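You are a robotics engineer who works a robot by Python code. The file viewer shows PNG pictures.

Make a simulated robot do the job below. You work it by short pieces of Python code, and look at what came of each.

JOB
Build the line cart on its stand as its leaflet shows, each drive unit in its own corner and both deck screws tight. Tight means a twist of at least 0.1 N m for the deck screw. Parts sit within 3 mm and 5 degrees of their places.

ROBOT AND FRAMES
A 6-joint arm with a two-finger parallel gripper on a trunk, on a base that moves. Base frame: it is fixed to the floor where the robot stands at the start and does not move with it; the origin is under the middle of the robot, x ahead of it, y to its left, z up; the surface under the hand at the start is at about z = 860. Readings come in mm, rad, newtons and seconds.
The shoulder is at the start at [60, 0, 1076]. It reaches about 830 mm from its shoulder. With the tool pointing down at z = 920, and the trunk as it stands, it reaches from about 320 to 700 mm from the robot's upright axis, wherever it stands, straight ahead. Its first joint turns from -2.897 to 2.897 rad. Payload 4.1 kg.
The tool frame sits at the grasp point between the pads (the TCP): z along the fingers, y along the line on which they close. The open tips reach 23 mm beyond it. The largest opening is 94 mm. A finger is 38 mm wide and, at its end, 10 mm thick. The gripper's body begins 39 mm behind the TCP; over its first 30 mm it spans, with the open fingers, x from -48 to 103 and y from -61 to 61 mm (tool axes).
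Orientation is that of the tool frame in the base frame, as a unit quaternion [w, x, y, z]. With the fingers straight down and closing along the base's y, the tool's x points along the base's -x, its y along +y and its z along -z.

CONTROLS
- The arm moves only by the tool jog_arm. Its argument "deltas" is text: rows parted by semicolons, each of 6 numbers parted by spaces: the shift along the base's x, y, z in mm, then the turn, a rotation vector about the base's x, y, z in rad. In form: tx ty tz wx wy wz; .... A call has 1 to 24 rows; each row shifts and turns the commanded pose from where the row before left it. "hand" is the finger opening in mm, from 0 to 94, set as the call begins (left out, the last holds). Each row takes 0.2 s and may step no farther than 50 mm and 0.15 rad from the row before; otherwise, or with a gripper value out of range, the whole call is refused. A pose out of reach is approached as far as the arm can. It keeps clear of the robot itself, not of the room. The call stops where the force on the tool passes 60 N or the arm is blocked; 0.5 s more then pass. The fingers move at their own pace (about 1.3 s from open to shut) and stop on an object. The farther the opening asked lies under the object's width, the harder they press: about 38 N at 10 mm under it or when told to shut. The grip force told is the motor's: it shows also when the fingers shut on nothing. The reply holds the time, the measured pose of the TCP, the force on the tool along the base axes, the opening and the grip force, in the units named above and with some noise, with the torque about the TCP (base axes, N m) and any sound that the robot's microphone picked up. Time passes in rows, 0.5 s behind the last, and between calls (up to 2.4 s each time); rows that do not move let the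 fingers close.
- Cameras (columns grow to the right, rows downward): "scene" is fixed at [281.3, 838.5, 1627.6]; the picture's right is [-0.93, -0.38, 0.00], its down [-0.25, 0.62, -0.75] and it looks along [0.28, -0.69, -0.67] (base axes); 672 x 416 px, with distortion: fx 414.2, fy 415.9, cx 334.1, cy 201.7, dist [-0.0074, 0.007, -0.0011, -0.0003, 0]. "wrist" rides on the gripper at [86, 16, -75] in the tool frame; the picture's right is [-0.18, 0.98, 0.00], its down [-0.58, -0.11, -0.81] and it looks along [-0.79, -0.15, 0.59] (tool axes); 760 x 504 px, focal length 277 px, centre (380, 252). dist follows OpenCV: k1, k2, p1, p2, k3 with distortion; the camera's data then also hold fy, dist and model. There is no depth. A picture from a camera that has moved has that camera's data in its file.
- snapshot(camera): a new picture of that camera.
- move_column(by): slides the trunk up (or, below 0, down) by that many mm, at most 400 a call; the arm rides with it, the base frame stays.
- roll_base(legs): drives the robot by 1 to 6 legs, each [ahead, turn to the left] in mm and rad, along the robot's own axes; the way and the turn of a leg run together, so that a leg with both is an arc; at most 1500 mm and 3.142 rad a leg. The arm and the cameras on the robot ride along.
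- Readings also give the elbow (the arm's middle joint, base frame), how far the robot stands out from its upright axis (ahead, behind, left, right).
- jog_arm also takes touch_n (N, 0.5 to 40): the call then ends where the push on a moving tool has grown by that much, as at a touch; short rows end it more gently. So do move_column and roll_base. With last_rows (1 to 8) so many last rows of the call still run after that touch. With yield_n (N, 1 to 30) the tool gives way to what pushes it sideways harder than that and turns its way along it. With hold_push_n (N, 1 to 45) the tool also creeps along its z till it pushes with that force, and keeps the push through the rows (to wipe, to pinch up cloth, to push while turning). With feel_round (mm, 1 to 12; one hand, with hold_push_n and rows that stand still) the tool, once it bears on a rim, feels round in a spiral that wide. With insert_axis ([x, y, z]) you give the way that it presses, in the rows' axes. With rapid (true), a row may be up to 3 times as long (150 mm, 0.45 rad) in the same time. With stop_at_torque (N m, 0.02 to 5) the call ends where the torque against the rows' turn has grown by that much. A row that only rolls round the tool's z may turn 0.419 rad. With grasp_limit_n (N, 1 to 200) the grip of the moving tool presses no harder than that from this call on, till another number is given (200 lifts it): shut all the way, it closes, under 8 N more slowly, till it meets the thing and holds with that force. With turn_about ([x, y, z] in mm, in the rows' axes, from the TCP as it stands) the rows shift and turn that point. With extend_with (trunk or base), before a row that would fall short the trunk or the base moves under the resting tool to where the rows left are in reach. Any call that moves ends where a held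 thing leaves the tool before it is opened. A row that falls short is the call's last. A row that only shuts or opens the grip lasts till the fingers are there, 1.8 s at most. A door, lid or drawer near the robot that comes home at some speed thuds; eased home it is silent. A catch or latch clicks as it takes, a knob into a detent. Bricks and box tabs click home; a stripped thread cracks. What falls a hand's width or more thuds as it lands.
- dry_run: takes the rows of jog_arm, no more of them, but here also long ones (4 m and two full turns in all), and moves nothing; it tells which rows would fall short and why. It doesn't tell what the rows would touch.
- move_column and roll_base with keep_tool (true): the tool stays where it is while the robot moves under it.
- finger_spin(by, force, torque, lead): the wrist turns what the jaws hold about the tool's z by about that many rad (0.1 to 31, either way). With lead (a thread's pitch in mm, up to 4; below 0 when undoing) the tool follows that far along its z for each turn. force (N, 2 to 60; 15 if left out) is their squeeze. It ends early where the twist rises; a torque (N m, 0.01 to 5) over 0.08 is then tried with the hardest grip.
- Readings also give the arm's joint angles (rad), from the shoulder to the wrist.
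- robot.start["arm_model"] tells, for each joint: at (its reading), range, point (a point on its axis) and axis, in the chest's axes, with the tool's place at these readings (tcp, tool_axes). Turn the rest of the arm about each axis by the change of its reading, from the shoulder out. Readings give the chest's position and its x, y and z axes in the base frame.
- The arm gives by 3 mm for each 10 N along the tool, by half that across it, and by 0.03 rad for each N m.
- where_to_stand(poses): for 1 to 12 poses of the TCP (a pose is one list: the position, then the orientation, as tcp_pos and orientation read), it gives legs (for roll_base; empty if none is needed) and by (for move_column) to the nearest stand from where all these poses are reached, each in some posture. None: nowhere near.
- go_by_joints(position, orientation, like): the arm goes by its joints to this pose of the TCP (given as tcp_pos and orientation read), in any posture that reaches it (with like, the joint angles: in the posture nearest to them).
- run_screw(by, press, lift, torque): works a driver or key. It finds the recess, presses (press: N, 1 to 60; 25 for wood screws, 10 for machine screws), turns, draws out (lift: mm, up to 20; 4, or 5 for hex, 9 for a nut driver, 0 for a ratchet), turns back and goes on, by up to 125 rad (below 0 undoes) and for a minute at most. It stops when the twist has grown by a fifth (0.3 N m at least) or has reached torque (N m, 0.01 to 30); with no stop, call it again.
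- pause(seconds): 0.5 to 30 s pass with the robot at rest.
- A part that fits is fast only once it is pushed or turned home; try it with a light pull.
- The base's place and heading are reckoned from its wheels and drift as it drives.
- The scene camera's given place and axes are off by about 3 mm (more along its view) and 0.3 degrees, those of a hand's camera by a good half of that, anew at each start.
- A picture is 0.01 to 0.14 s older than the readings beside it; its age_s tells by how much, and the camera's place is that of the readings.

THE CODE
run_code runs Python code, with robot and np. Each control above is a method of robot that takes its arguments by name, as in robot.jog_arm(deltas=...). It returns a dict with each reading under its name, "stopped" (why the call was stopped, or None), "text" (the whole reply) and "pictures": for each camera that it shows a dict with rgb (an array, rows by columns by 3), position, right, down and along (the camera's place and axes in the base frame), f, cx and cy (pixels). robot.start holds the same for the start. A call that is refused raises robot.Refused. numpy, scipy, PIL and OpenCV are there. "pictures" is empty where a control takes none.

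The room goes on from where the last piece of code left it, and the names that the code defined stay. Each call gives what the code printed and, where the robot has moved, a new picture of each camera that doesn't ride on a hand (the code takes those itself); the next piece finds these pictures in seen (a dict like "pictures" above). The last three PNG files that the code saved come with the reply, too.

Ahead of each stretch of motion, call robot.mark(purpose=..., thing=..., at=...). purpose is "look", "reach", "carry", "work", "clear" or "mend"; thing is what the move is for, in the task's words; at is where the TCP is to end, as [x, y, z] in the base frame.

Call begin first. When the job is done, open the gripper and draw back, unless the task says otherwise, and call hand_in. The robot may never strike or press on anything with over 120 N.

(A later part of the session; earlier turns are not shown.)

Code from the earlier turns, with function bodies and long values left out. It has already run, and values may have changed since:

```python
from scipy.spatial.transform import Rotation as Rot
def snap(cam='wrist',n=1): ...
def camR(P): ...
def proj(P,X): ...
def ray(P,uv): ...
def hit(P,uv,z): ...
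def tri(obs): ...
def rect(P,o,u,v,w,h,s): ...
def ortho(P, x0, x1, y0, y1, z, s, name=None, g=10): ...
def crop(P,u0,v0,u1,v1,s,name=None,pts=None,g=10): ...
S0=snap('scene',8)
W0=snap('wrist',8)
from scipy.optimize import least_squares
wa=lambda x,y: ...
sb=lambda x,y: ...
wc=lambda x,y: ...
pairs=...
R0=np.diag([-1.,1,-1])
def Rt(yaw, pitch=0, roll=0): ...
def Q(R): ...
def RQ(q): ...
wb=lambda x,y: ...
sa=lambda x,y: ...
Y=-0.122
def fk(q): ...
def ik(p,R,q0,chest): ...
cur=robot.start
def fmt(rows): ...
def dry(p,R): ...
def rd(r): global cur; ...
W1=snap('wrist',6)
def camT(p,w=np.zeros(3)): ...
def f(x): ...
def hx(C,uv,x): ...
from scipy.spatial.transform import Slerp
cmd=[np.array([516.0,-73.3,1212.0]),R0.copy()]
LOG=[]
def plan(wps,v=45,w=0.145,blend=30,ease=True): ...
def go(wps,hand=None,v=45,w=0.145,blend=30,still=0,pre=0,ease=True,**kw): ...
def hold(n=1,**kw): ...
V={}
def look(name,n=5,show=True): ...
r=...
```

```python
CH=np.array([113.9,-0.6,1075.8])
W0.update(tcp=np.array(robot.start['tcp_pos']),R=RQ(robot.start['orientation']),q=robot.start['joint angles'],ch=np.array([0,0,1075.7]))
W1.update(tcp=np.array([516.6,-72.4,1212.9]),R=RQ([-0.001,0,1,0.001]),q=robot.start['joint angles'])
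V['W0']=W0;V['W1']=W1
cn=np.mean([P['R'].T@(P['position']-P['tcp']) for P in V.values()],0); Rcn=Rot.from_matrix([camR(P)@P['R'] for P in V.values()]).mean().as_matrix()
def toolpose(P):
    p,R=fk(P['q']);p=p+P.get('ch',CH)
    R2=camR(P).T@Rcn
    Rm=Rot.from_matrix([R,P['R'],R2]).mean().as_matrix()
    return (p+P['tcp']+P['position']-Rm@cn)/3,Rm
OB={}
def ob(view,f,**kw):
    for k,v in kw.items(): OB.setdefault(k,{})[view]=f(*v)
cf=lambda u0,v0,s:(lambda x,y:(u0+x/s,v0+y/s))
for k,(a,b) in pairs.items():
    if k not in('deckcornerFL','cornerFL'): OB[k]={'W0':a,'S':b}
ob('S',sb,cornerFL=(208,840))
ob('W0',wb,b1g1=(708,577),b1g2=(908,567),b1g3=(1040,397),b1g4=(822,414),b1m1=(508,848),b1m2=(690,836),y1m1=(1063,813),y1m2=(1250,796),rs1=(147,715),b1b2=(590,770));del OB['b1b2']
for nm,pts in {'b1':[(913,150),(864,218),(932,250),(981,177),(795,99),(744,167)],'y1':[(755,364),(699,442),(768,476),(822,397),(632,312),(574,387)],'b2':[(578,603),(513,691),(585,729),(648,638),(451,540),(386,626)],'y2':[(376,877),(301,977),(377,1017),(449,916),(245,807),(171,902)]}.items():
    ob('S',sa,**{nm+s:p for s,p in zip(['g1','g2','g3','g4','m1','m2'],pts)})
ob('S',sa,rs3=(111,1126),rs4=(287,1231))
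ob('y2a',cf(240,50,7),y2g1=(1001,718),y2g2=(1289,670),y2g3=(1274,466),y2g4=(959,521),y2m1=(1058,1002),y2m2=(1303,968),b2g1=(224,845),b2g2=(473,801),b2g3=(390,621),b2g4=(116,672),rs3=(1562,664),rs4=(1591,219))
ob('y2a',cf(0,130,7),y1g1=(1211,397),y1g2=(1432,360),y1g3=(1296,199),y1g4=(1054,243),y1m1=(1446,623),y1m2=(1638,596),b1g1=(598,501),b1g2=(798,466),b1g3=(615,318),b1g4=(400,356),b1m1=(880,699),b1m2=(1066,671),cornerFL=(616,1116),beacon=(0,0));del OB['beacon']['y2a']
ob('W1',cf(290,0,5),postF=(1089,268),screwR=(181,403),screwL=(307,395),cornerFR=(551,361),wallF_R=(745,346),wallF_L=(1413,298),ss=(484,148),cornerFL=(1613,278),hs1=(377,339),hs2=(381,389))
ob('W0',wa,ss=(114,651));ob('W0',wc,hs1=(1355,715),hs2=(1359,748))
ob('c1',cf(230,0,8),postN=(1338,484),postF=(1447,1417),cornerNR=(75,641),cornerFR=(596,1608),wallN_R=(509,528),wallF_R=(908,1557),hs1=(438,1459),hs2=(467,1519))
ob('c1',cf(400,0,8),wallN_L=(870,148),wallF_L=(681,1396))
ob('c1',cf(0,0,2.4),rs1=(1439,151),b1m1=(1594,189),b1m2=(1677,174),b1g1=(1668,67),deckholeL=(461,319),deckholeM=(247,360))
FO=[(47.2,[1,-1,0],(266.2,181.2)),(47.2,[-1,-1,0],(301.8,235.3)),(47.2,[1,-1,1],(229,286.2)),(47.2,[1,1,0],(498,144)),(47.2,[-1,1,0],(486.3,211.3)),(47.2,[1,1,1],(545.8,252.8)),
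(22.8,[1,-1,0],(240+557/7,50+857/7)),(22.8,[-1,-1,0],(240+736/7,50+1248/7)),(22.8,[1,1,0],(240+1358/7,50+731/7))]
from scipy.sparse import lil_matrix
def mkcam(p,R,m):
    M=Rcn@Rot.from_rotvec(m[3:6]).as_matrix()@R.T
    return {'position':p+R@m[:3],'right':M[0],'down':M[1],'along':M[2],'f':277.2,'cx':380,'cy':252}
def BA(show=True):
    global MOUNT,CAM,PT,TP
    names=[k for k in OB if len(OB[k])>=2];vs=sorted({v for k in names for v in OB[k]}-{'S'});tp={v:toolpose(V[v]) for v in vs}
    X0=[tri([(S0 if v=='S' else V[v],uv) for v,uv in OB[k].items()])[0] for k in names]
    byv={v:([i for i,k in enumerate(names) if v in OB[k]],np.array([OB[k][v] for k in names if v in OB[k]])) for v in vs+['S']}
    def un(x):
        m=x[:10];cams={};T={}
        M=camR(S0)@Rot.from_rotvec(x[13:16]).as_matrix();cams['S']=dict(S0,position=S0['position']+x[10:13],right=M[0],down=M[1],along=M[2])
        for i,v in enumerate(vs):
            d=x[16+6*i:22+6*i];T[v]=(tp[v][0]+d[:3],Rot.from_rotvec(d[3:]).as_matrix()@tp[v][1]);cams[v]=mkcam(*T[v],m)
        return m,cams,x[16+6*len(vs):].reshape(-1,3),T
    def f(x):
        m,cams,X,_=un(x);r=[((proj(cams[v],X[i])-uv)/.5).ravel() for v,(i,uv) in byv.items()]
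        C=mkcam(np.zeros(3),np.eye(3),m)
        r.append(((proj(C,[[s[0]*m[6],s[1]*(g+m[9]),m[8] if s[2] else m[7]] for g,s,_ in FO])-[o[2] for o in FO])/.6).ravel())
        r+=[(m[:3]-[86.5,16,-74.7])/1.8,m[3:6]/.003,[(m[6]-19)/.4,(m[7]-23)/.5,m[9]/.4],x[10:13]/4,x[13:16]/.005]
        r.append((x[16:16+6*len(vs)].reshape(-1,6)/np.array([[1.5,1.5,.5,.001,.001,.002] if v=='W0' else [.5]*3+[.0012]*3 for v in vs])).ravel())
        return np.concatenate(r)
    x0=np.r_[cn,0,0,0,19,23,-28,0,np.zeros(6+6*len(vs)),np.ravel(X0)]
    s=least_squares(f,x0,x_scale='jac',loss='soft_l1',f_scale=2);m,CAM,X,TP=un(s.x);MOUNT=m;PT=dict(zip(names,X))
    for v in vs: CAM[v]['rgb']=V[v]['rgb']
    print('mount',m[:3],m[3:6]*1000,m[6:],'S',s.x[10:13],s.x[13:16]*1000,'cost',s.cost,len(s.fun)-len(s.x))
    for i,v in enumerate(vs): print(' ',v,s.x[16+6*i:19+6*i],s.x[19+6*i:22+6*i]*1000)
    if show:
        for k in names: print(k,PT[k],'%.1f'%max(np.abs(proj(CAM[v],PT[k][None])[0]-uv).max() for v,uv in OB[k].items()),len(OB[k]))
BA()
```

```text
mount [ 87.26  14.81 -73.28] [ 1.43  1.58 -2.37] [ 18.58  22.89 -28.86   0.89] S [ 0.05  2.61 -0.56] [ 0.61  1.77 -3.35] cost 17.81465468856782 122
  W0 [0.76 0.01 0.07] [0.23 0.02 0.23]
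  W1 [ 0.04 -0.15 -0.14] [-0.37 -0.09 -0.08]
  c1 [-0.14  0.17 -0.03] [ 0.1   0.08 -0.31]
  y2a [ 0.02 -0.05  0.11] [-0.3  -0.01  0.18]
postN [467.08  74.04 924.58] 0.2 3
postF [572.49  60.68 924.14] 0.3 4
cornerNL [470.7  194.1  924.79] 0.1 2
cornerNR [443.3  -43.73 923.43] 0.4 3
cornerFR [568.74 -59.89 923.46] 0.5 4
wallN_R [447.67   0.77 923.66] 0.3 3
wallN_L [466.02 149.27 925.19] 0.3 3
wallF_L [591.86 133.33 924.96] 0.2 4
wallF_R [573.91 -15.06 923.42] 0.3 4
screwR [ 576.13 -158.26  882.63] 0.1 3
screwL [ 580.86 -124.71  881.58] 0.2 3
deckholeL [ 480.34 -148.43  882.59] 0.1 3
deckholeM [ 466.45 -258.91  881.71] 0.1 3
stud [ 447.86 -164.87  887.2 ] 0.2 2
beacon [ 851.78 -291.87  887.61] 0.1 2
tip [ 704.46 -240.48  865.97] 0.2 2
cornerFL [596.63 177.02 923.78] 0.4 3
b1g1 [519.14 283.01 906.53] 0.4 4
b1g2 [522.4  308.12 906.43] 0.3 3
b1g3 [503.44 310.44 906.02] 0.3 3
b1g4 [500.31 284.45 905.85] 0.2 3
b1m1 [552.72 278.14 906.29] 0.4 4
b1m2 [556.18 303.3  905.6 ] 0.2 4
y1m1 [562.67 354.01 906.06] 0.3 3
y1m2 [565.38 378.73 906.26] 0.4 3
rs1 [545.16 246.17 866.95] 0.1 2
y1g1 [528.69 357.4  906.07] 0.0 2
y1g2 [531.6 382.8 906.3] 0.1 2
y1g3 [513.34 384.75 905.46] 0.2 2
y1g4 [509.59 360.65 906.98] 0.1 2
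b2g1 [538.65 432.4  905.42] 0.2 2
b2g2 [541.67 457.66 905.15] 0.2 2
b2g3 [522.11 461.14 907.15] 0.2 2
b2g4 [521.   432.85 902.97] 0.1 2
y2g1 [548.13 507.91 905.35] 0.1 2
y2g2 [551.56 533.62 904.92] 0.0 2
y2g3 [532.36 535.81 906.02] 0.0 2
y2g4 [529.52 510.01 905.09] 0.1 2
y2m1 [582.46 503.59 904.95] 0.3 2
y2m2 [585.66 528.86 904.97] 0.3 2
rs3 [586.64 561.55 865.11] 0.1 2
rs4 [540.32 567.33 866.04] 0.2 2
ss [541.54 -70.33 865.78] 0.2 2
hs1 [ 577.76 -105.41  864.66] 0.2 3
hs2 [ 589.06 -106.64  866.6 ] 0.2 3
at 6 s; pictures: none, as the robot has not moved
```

```python
CY=-0.124;CC=np.array([519.8,67.2,0])
Rz=lambda a:Rot.from_euler('z',a).as_matrix()
c2w=lambda a,b,z:CC+Rz(CY)@np.array([a,b,z])
w2c=lambda X:(np.array(X)-CC)@Rz(CY)
ca=cf(230,0,8);cb=cf(400,0,8);w1=cf(290,0,5)
T=lambda **k:(lambda r:(w2c(r[0]),r[1]))(tri([(CAM[v],uv) for v,uv in k.items()]))
print('blockL floor near-right',*T(c1=cb(643,683),W0=wa(1036,444)))
print('blockL floor near-left',*T(c1=cb(848,645),W0=wa(1140,437)))
print('blockL top far-right',*T(c1=cb(668,834),W0=wa(1036,522)))
print('blockL top near-left',*T(c1=cb(872,692),W0=wa(1156,464)))
print('blockR floor near-left',*T(c1=ca(797,911),W0=wa(396,485)))
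print('blockR top far-left',*T(c1=ca(820,1050),W0=wa(392,560)))
print('farstop floor near-right',*T(c1=cb(191,1100),W0=wa(737,645),W1=w1(1147,110)))
print('farstop floor near-left',*T(c1=cb(376,1071),W0=wa(838,638),W1=w1(1255,102)))
print('farstop top far-right',*T(c1=cb(200,1165),W0=wa(740,678),W1=w1(1149,146)))
print('slot sill FL',*T(c1=cb(735,1218),W0=wa(998,741),W1=w1(1418,235)))
print('slot sill FR',*T(c1=ca(921,1401),W0=wa(348,778),W1=w1(729,283)))
print('floor corner NR',*T(c1=ca(169,452),W0=wa(185,192)))
for k in ('cornerNL','cornerNR','cornerFR','cornerFL','wallN_R','wallN_L','wallF_L','wallF_R','postN','postF'): print(k,w2c(PT[k]))
for uv in [(872,130),(866,168),(1056,88),(1053,131),(1420,50)]: print(w2c(hit(CAM['c1'],cb(*uv),924.3)))
def orthoc(P,a0,a1,b0,b1,z,s,name=None,g=10,C=None,yaw=None):
    C=CC if C is None else np.r_[C[:2],0];Rr=Rz(CY if yaw is None else yaw)
    P2=dict(P);P2['position']=(P['position']-C)@Rr
    for k in('right','down','along'):P2[k]=np.array(P[k])@Rr
    return ortho(P2,a0,a1,b0,b1,z,s,name,g)
orthoc(CAM['c1'],-70,70,-125,125,894,7,'a.png');orthoc(CAM['W1'],0,80,-125,125,924.3,7,'b.png');
orthoc(CAM['y2a'],-80,40,-260,40,905.5,6,'c.png',C=[557.5,519.5],yaw=-.13);
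```

```text
blockL floor near-right [ -5.78  71.28 884.92] [[0.0, 0.1], [0.0, -0.1]]
blockL floor near-left [ -6.49  92.8  886.59] [[0.0, 0.0], [0.0, -0.0]]
blockL top far-right [  6.99  73.38 894.15] [[-0.0, -0.0], [-0.0, 0.0]]
blockL top near-left [ -5.29  93.02 896.18] [[0.0, 0.4], [0.0, -0.3]]
blockR floor near-left [ -6.78 -70.69 886.14] [[0.0, 0.1], [0.0, -0.1]]
blockR top far-left [  5.94 -71.2  894.83] [[-0.1, -0.2], [0.0, 0.1]]
farstop floor near-right [ 36.02  18.06 885.35] [[-0.0, 0.3], [0.3, -0.3], [-0.3, 0.2]]
farstop floor near-left [ 35.77  41.87 886.05] [[0.0, 0.1], [0.2, -0.1], [-0.3, 0.0]]
farstop top far-right [ 40.82  18.21 892.37] [[-0.1, 0.0], [0.2, -0.1], [-0.1, 0.1]]
slot sill FL [ 62.51  88.68 891.77] [[0.0, -0.0], [0.1, 0.0], [-0.1, -0.0]]
slot sill FR [ 62.15 -74.95 891.74] [[-0.1, -0.1], [0.0, 0.0], [0.0, 0.0]]
floor corner NR [ -64.6  -119.8   884.48] [[-0.1, -0.2], [-0.0, 0.1]]
cornerNL [-64.42 119.85 924.79]
cornerNR [ -62.19 -119.54  923.43]
cornerFR [  64.29 -120.06  923.46]
cornerFL [ 62.66 118.48 923.78]
wallN_R [-63.36 -74.84 923.66]
wallN_L [-63.51  74.79 925.19]
wallF_L [ 63.32  74.53 924.96]
wallF_R [ 63.87 -74.94 923.42]
postN [-53.16   0.27 924.58]
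postF [ 53.09   0.05 924.14]
[-64.47  75.02 924.3 ]
[-61.99  74.99 924.3 ]
[-64.53  89.08 924.3 ]
[-61.69  89.52 924.3 ]
[-61.68 116.99 924.3 ]
at 6 s; pictures: a.png, b.png, c.png
```

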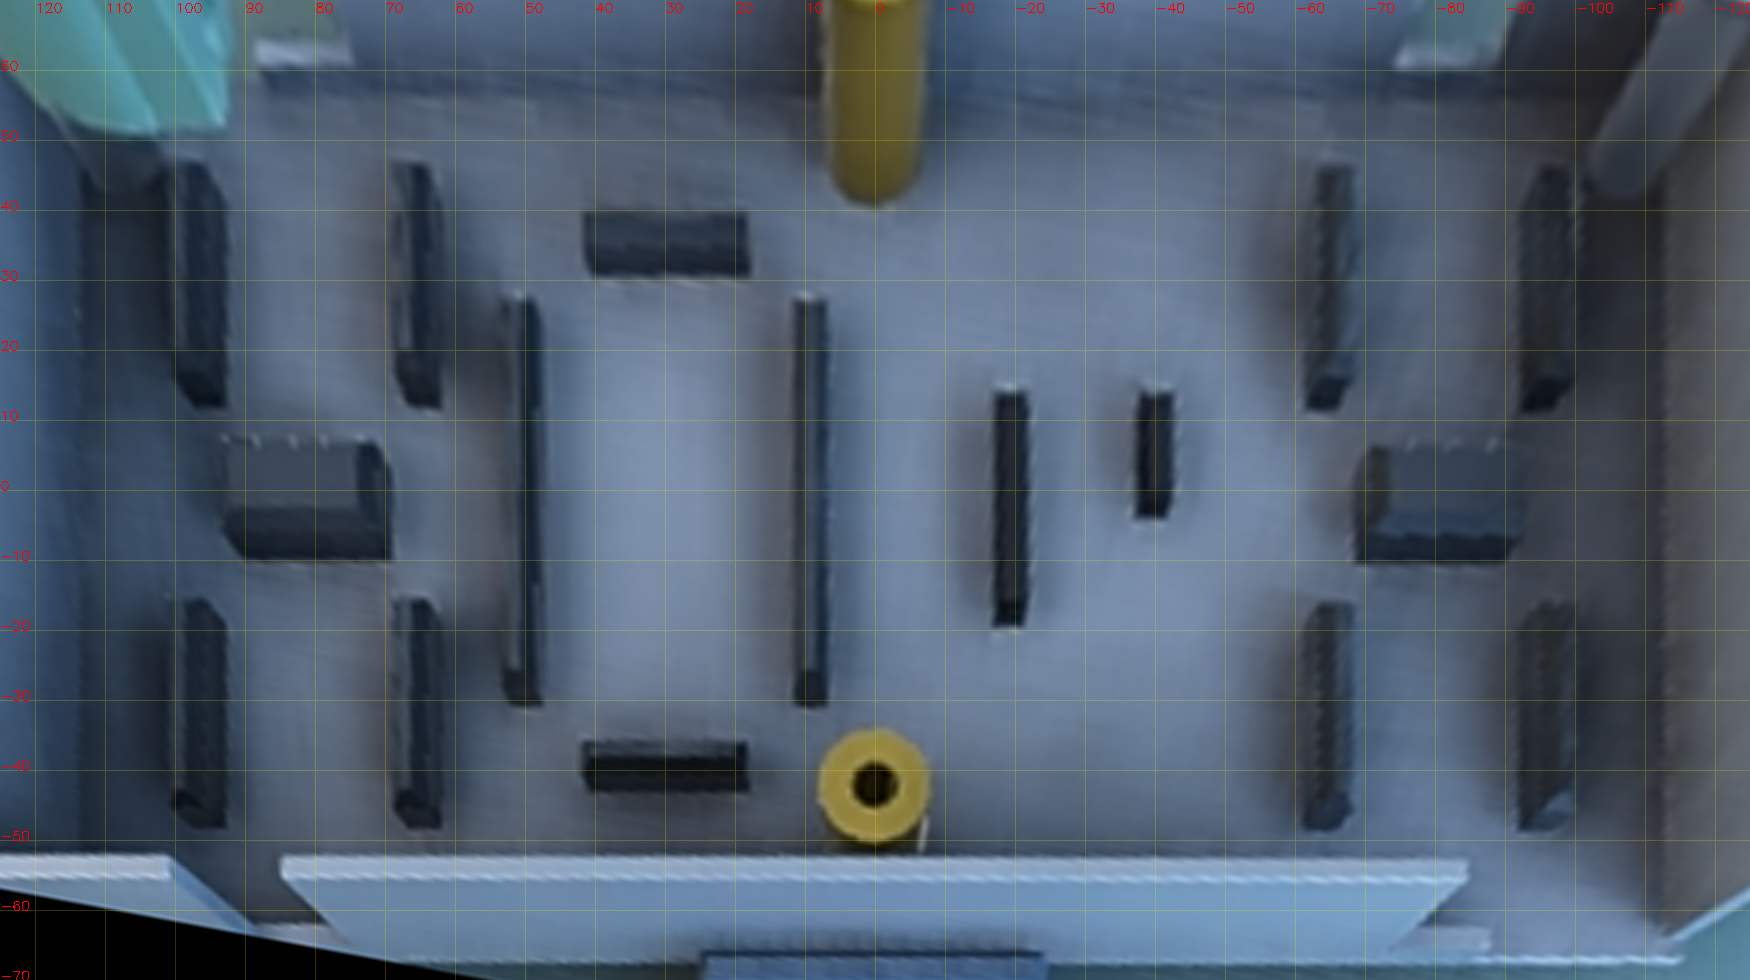

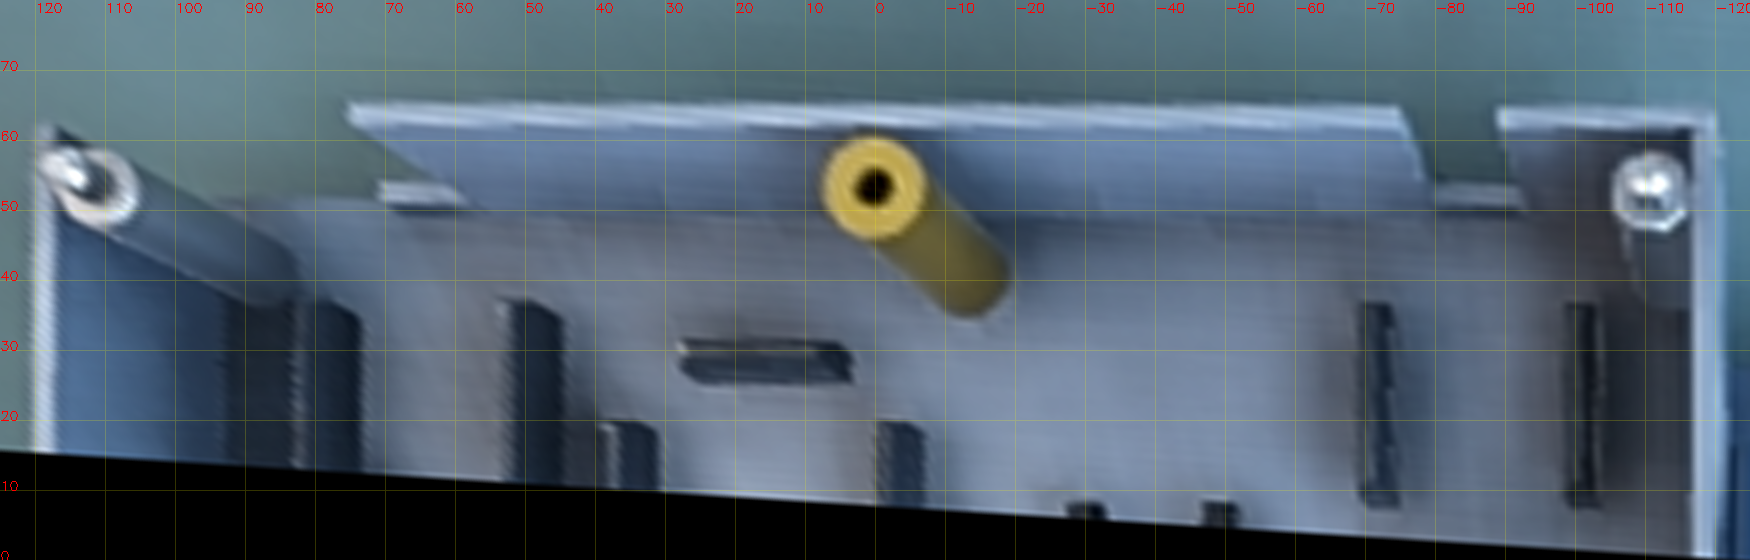

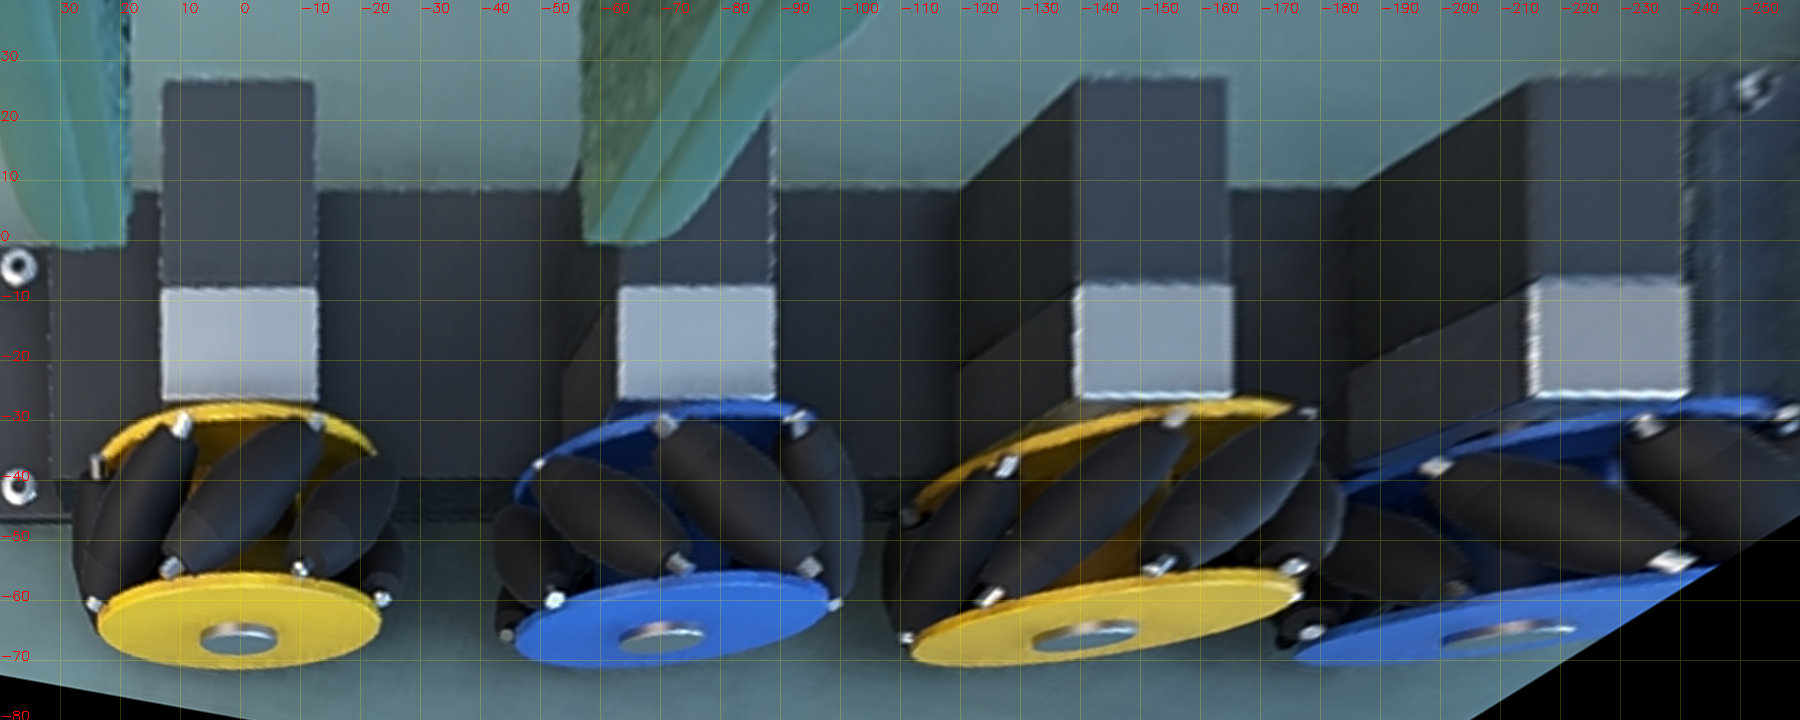

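```python
print(TP['y2a'][0]-cmd[0],Rot.from_matrix(TP['y2a'][1]@cmd[1].T).as_rotvec()*1000,TP['c1'][0]-V['c1']['cmd'][0],Rot.from_matrix(TP['c1'][1]@V['c1']['cmd'][1].T).as_rotvec()*1000)
def see(name,n=5,show=True):
    P=look(name,n,show);p,R=toolpose(P);TP[name]=(p,R);C=mkcam(p,R,MOUNT);C['rgb']=P['rgb'];CAM[name]=C
    print('   pose-cmd',p-cmd[0],Rot.from_matrix(R@cmd[1].T).as_rotvec()*1000);return C
def toolcam(name): C=mkcam(np.zeros(3),R0,MOUNT);C['rgb']=V[name]['rgb'];return C   # hand frame: x ahead, y left, z up
robot.mark(purpose='reach',thing='yellow drive unit',at=[557,519.5,915.5])
go([([556.5,519,950],Rt(-.128)),([556.5,519,914.5],None)],v=30,blend=20)
C=see('y2b');orthoc(C,-40,40,-40,40,905.5,12,'a.png',C=[557.5,519.5],yaw=-.13,g=5);
```

```text
[0.73 0.43 1.74] [-2.36  1.82 -0.77] [-0.05  0.22  0.73] [ 2.73 -0.13  0.15]
t 7.4 p [558.4, 519.3, 914.5] ypr [-0.13, 0.002, -0.004] F [0.1, 0.2, -0.3] M [-0.02, 0.02, 0.01] gap 45.6 0.0 stop None
   >> joints allow a turn about the tool's z of: [1.92, -4.014]
   rows 4 meas-cmd [1.9 0.3 0. ]
   cam in tool [ 88.34  16.39 -74.51] vs cmd [ 86.33  17.42 -74.6 ] chest [ 113.6   -0.5 1075.8]
   pose-cmd [1.69 0.01 0.3 ] [-3.19  3.28 -3.21]
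at 7 s; pictures: scene, look.png, a.png
```

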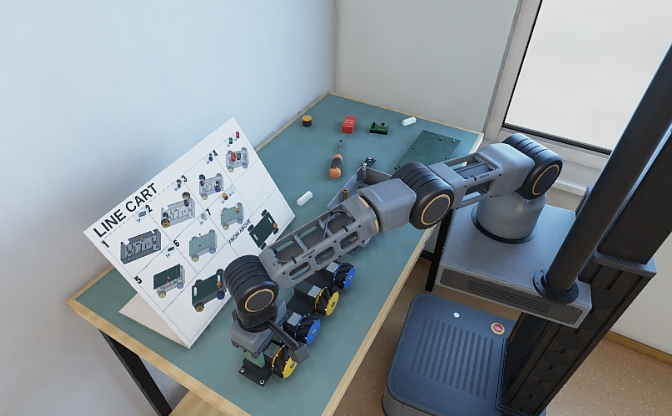

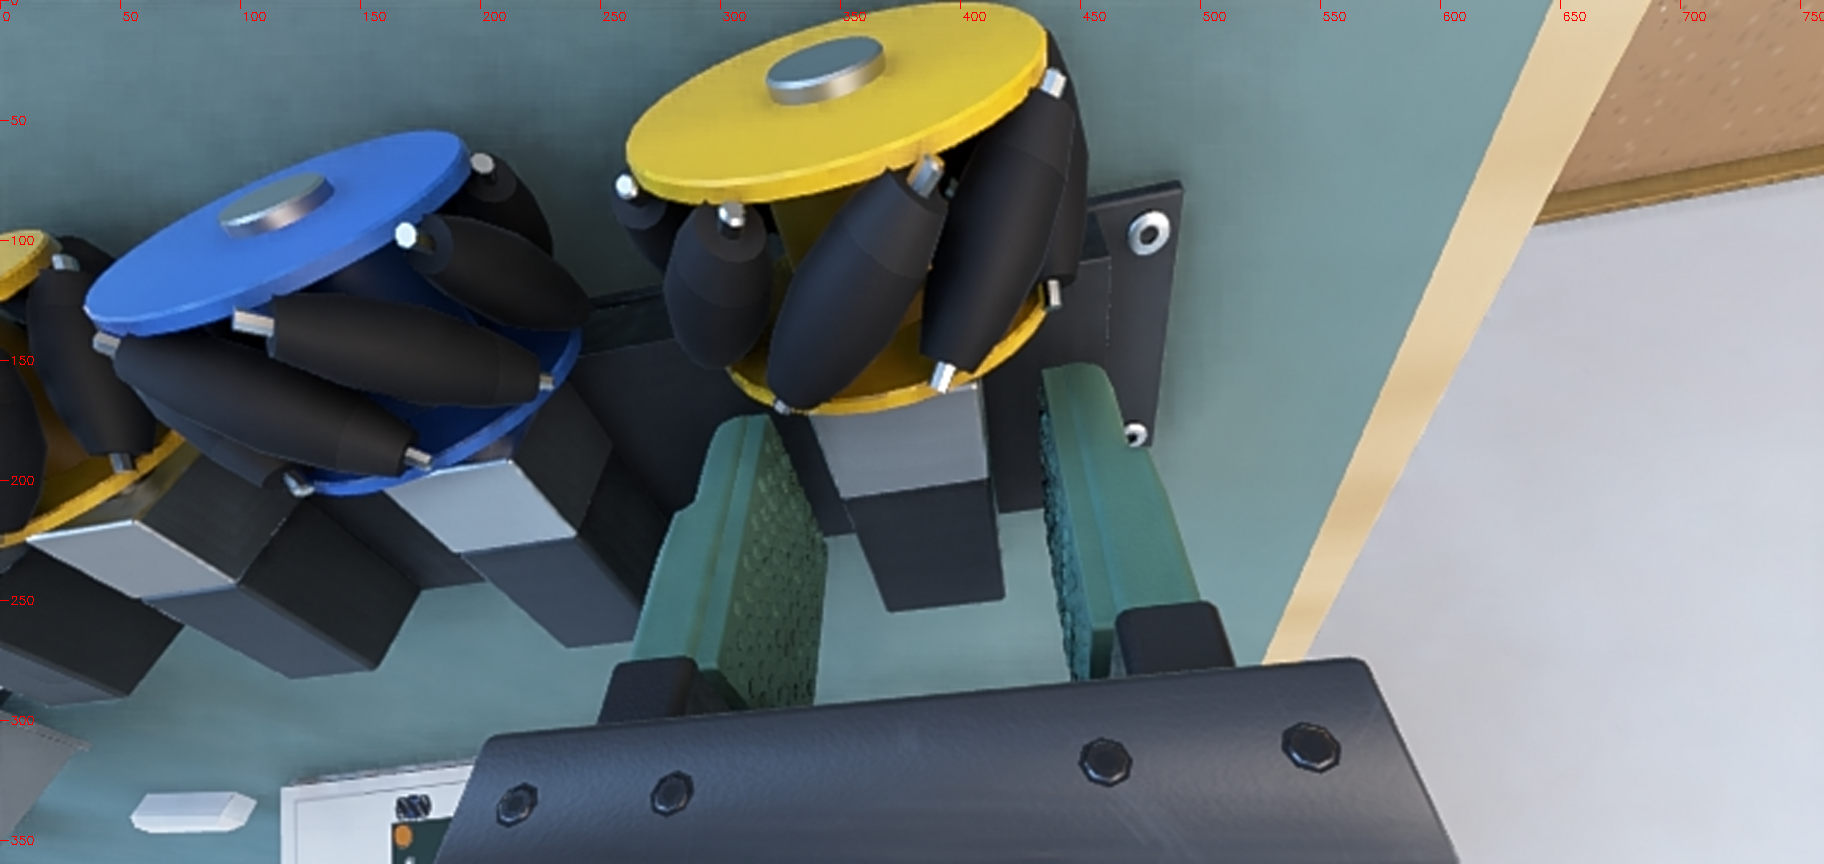

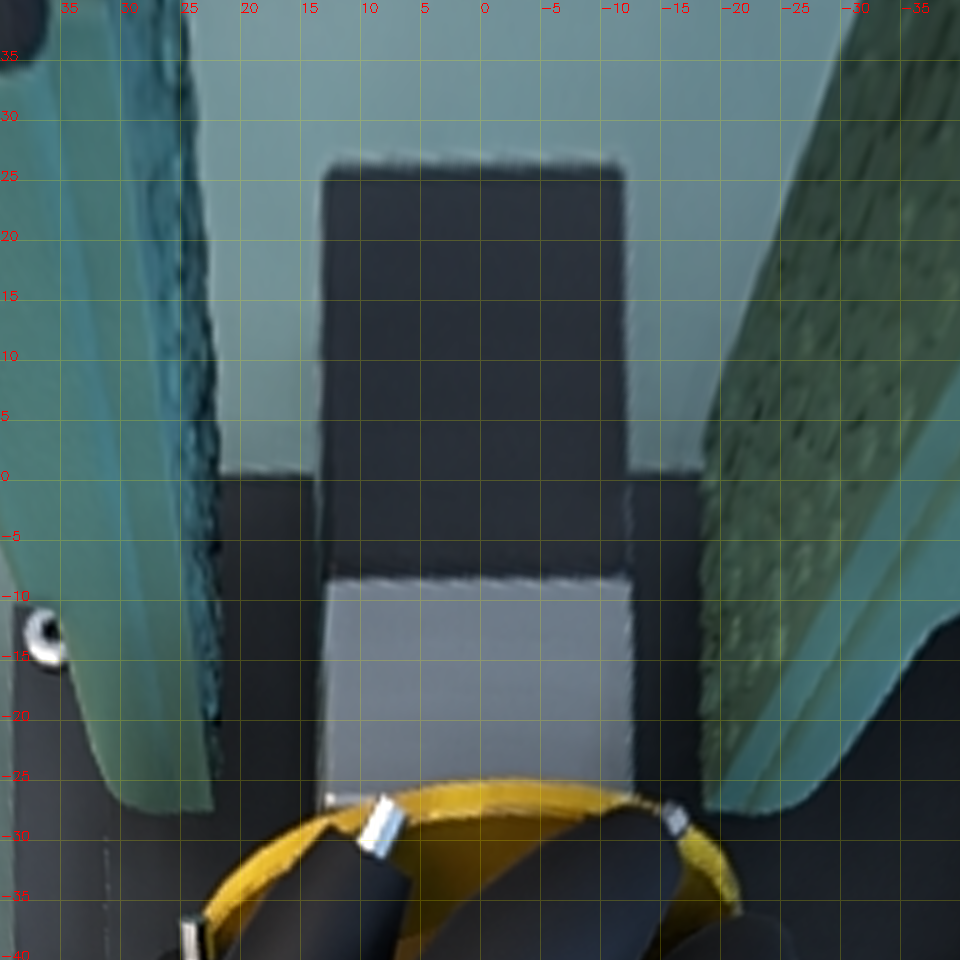

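```python
hold(1,hand=0)
C=see('y2c',show=False);ortho(toolcam('y2c'),-40,40,-40,40,905.5-TP['y2c'][0][2],12,'a.png',5);
```

```text
t 8.5 p [558.4, 519.7, 914.3] ypr [-0.13, 0.002, -0.004] F [-0.4, 0.2, 0.7] M [0.02, 0.01, 0.02] gap 25.5 38.2 stop None
   >> mean force: [-0.13, 0.06, 0.29] | joints allow a turn about the tool's z of: [1.92, -4.014]
   cam in tool [ 88.23  16.31 -74.51] vs cmd [ 86.27  17.73 -74.4 ] chest [ 113.6   -0.5 1075.8]
   pose-cmd [ 1.8   0.36 -0.12] [-3.2   3.28 -3.18]
at 9 s; pictures: scene, a.png
```

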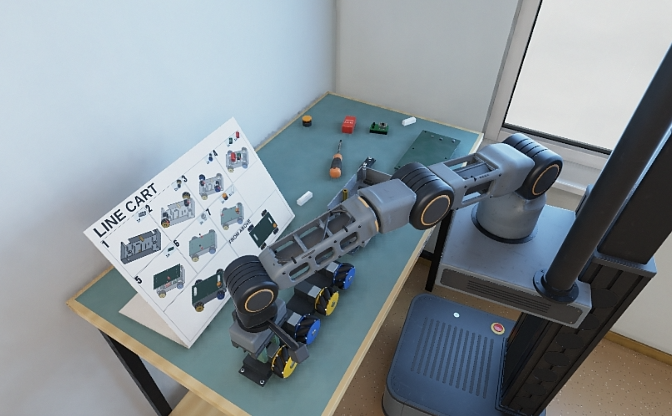

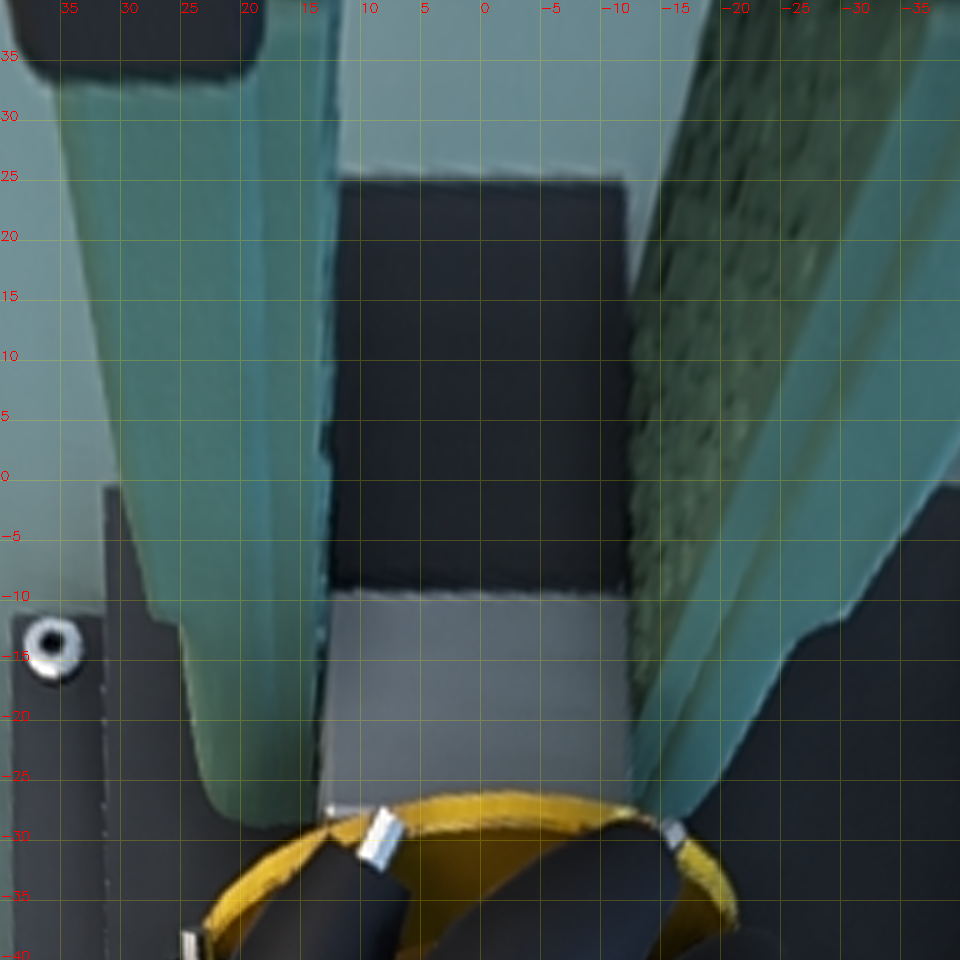

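```python
robot.mark(purpose='carry',thing='yellow drive unit',at=c2w(-32.7,82,921).tolist())
go([([552,512,990],None),(c2w(-32.5,82,995),Rt(CY)),(c2w(-32.5,82,970),None)],blend=[25,15])
C=see('n1');orthoc(C,-90,70,0,135,924.3,8,'a.png');ortho(toolcam('n1'),-40,40,-40,40,-8.9,12,'b.png',5);print(w2c(TP['n1'][0]))
```

```text
t 11.5 p [498.2, 154.8, 969.7] ypr [-0.122, -0.004, 0.0] F [0.3, 0.6, -1.9] M [0.02, -0.02, 0.01] gap 25.5 38.2 stop None
   >> joints allow a turn about the tool's z of: [2.443, -3.491]
   rows 12 meas-cmd [ 0.51  2.21 -0.3 ]
   cam in tool [ 87.84  13.89 -75.55] vs cmd [ 87.94  15.96 -74.9 ] chest [ 113.8   -0.4 1075.8]
   pose-cmd [0.6  0.58 0.58] [ 1.13 -2.2   1.43]
[-31.98  82.65 970.58]
at 12 s; pictures: scene, look.png, a.png, b.png
```

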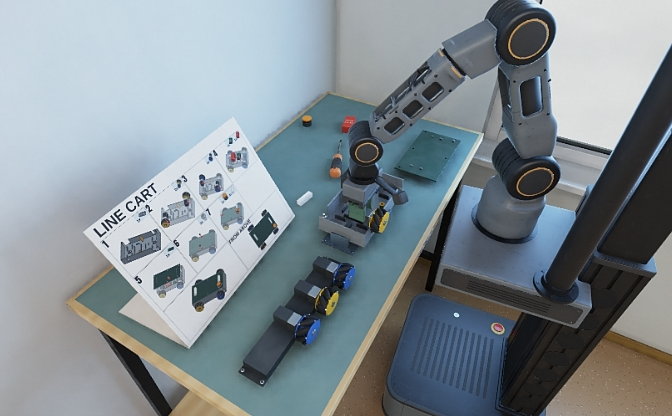

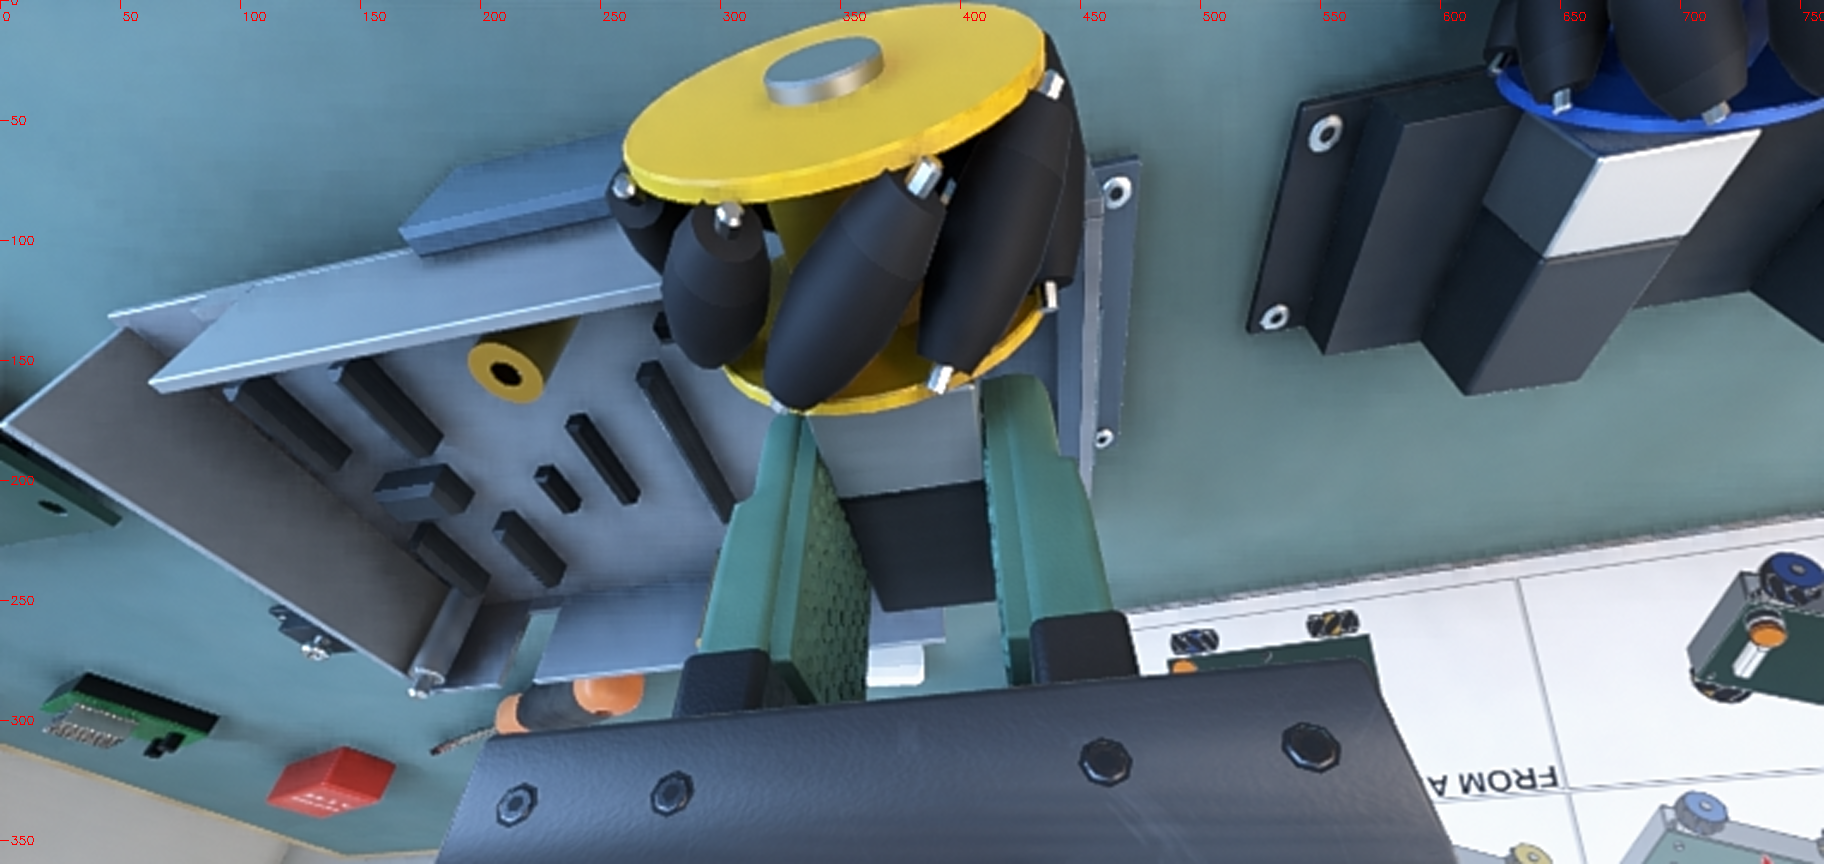

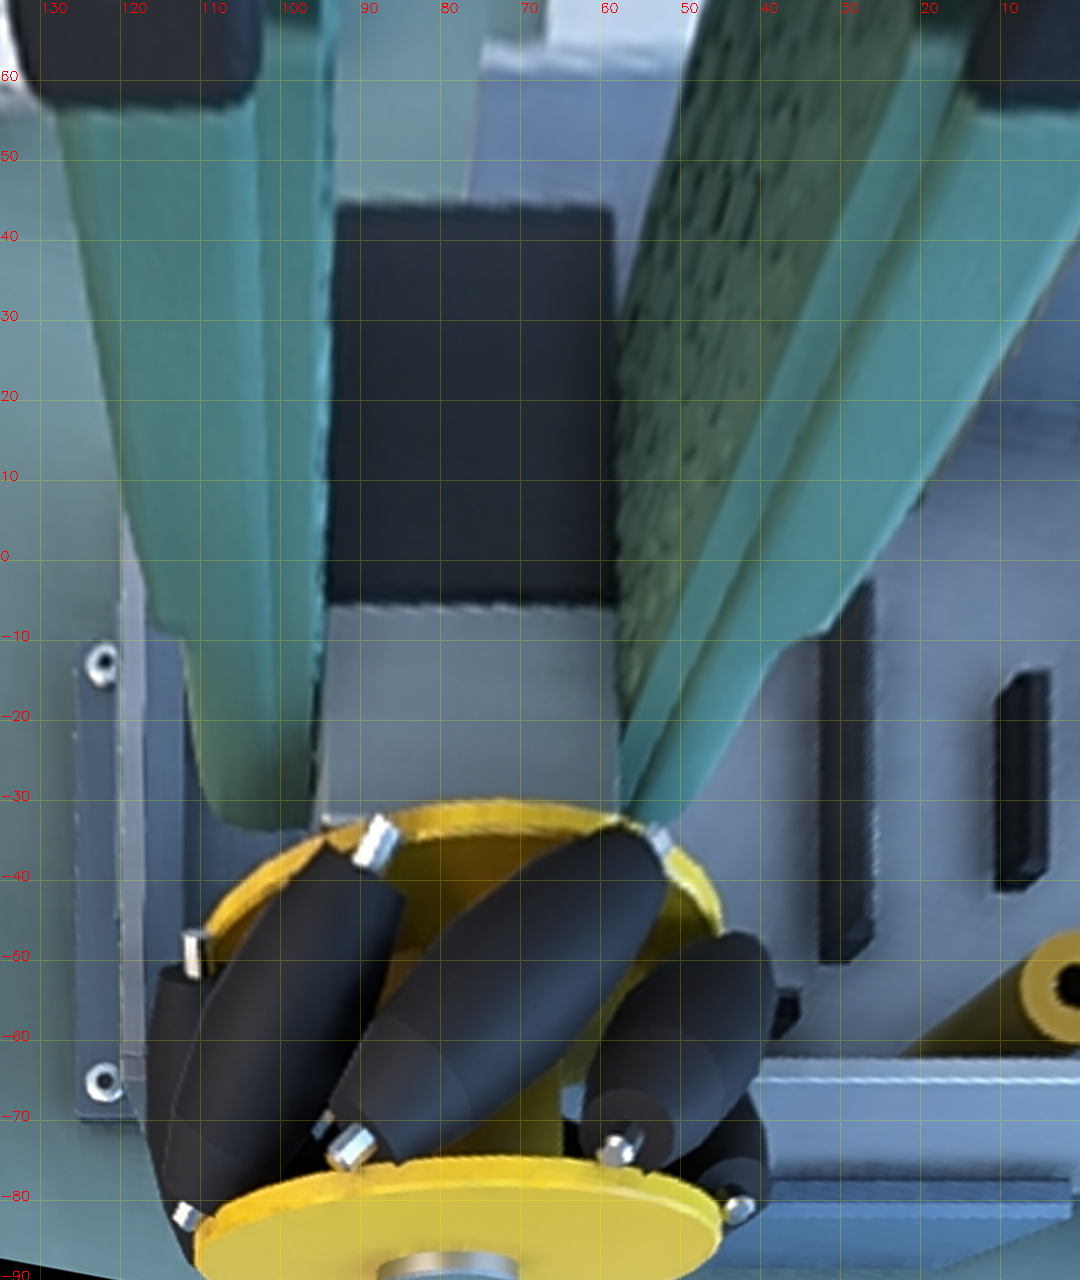

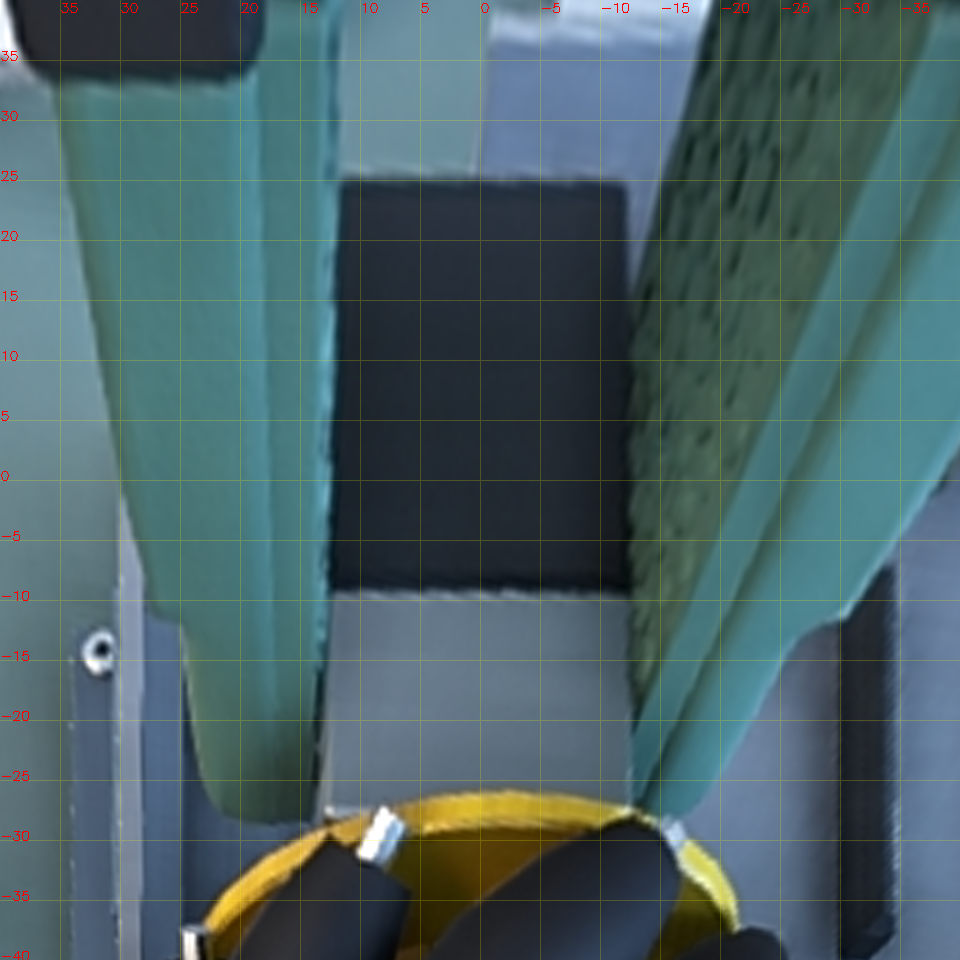

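```python
go([(c2w(-32.5,81.5,950),None),(c2w(-33.2,81.5,936),None),(c2w(-33.2,81.5,917),None)],v=5,blend=3,touch_n=10,ease=False)
C=see('n2');ortho(toolcam('n2'),-40,40,-40,40,-8.9,12,'b.png',5);print(w2c(TP['n2'][0]))
```

```text
t 14.0 p [498.1, 153.3, 919.6] ypr [-0.122, -0.004, 0.0] F [-0.3, -0.7, 1.5] M [-0.08, 0.0, -0.05] gap 25.5 38.2 stop None
   >> joints allow a turn about the tool's z of: [2.443, -3.491]
   rows 11 meas-cmd [1.16 1.12 2.6 ]
   cam in tool [ 88.6   15.1  -75.35] vs cmd [ 87.91  16.17 -77.6 ] chest [ 113.4   -0.6 1075.9]
   pose-cmd [0.98 0.34 3.05] [ 0.52 -2.27  1.39]
[-32.27  81.96 920.05]
at 14 s; pictures: scene, look.png, b.png
```

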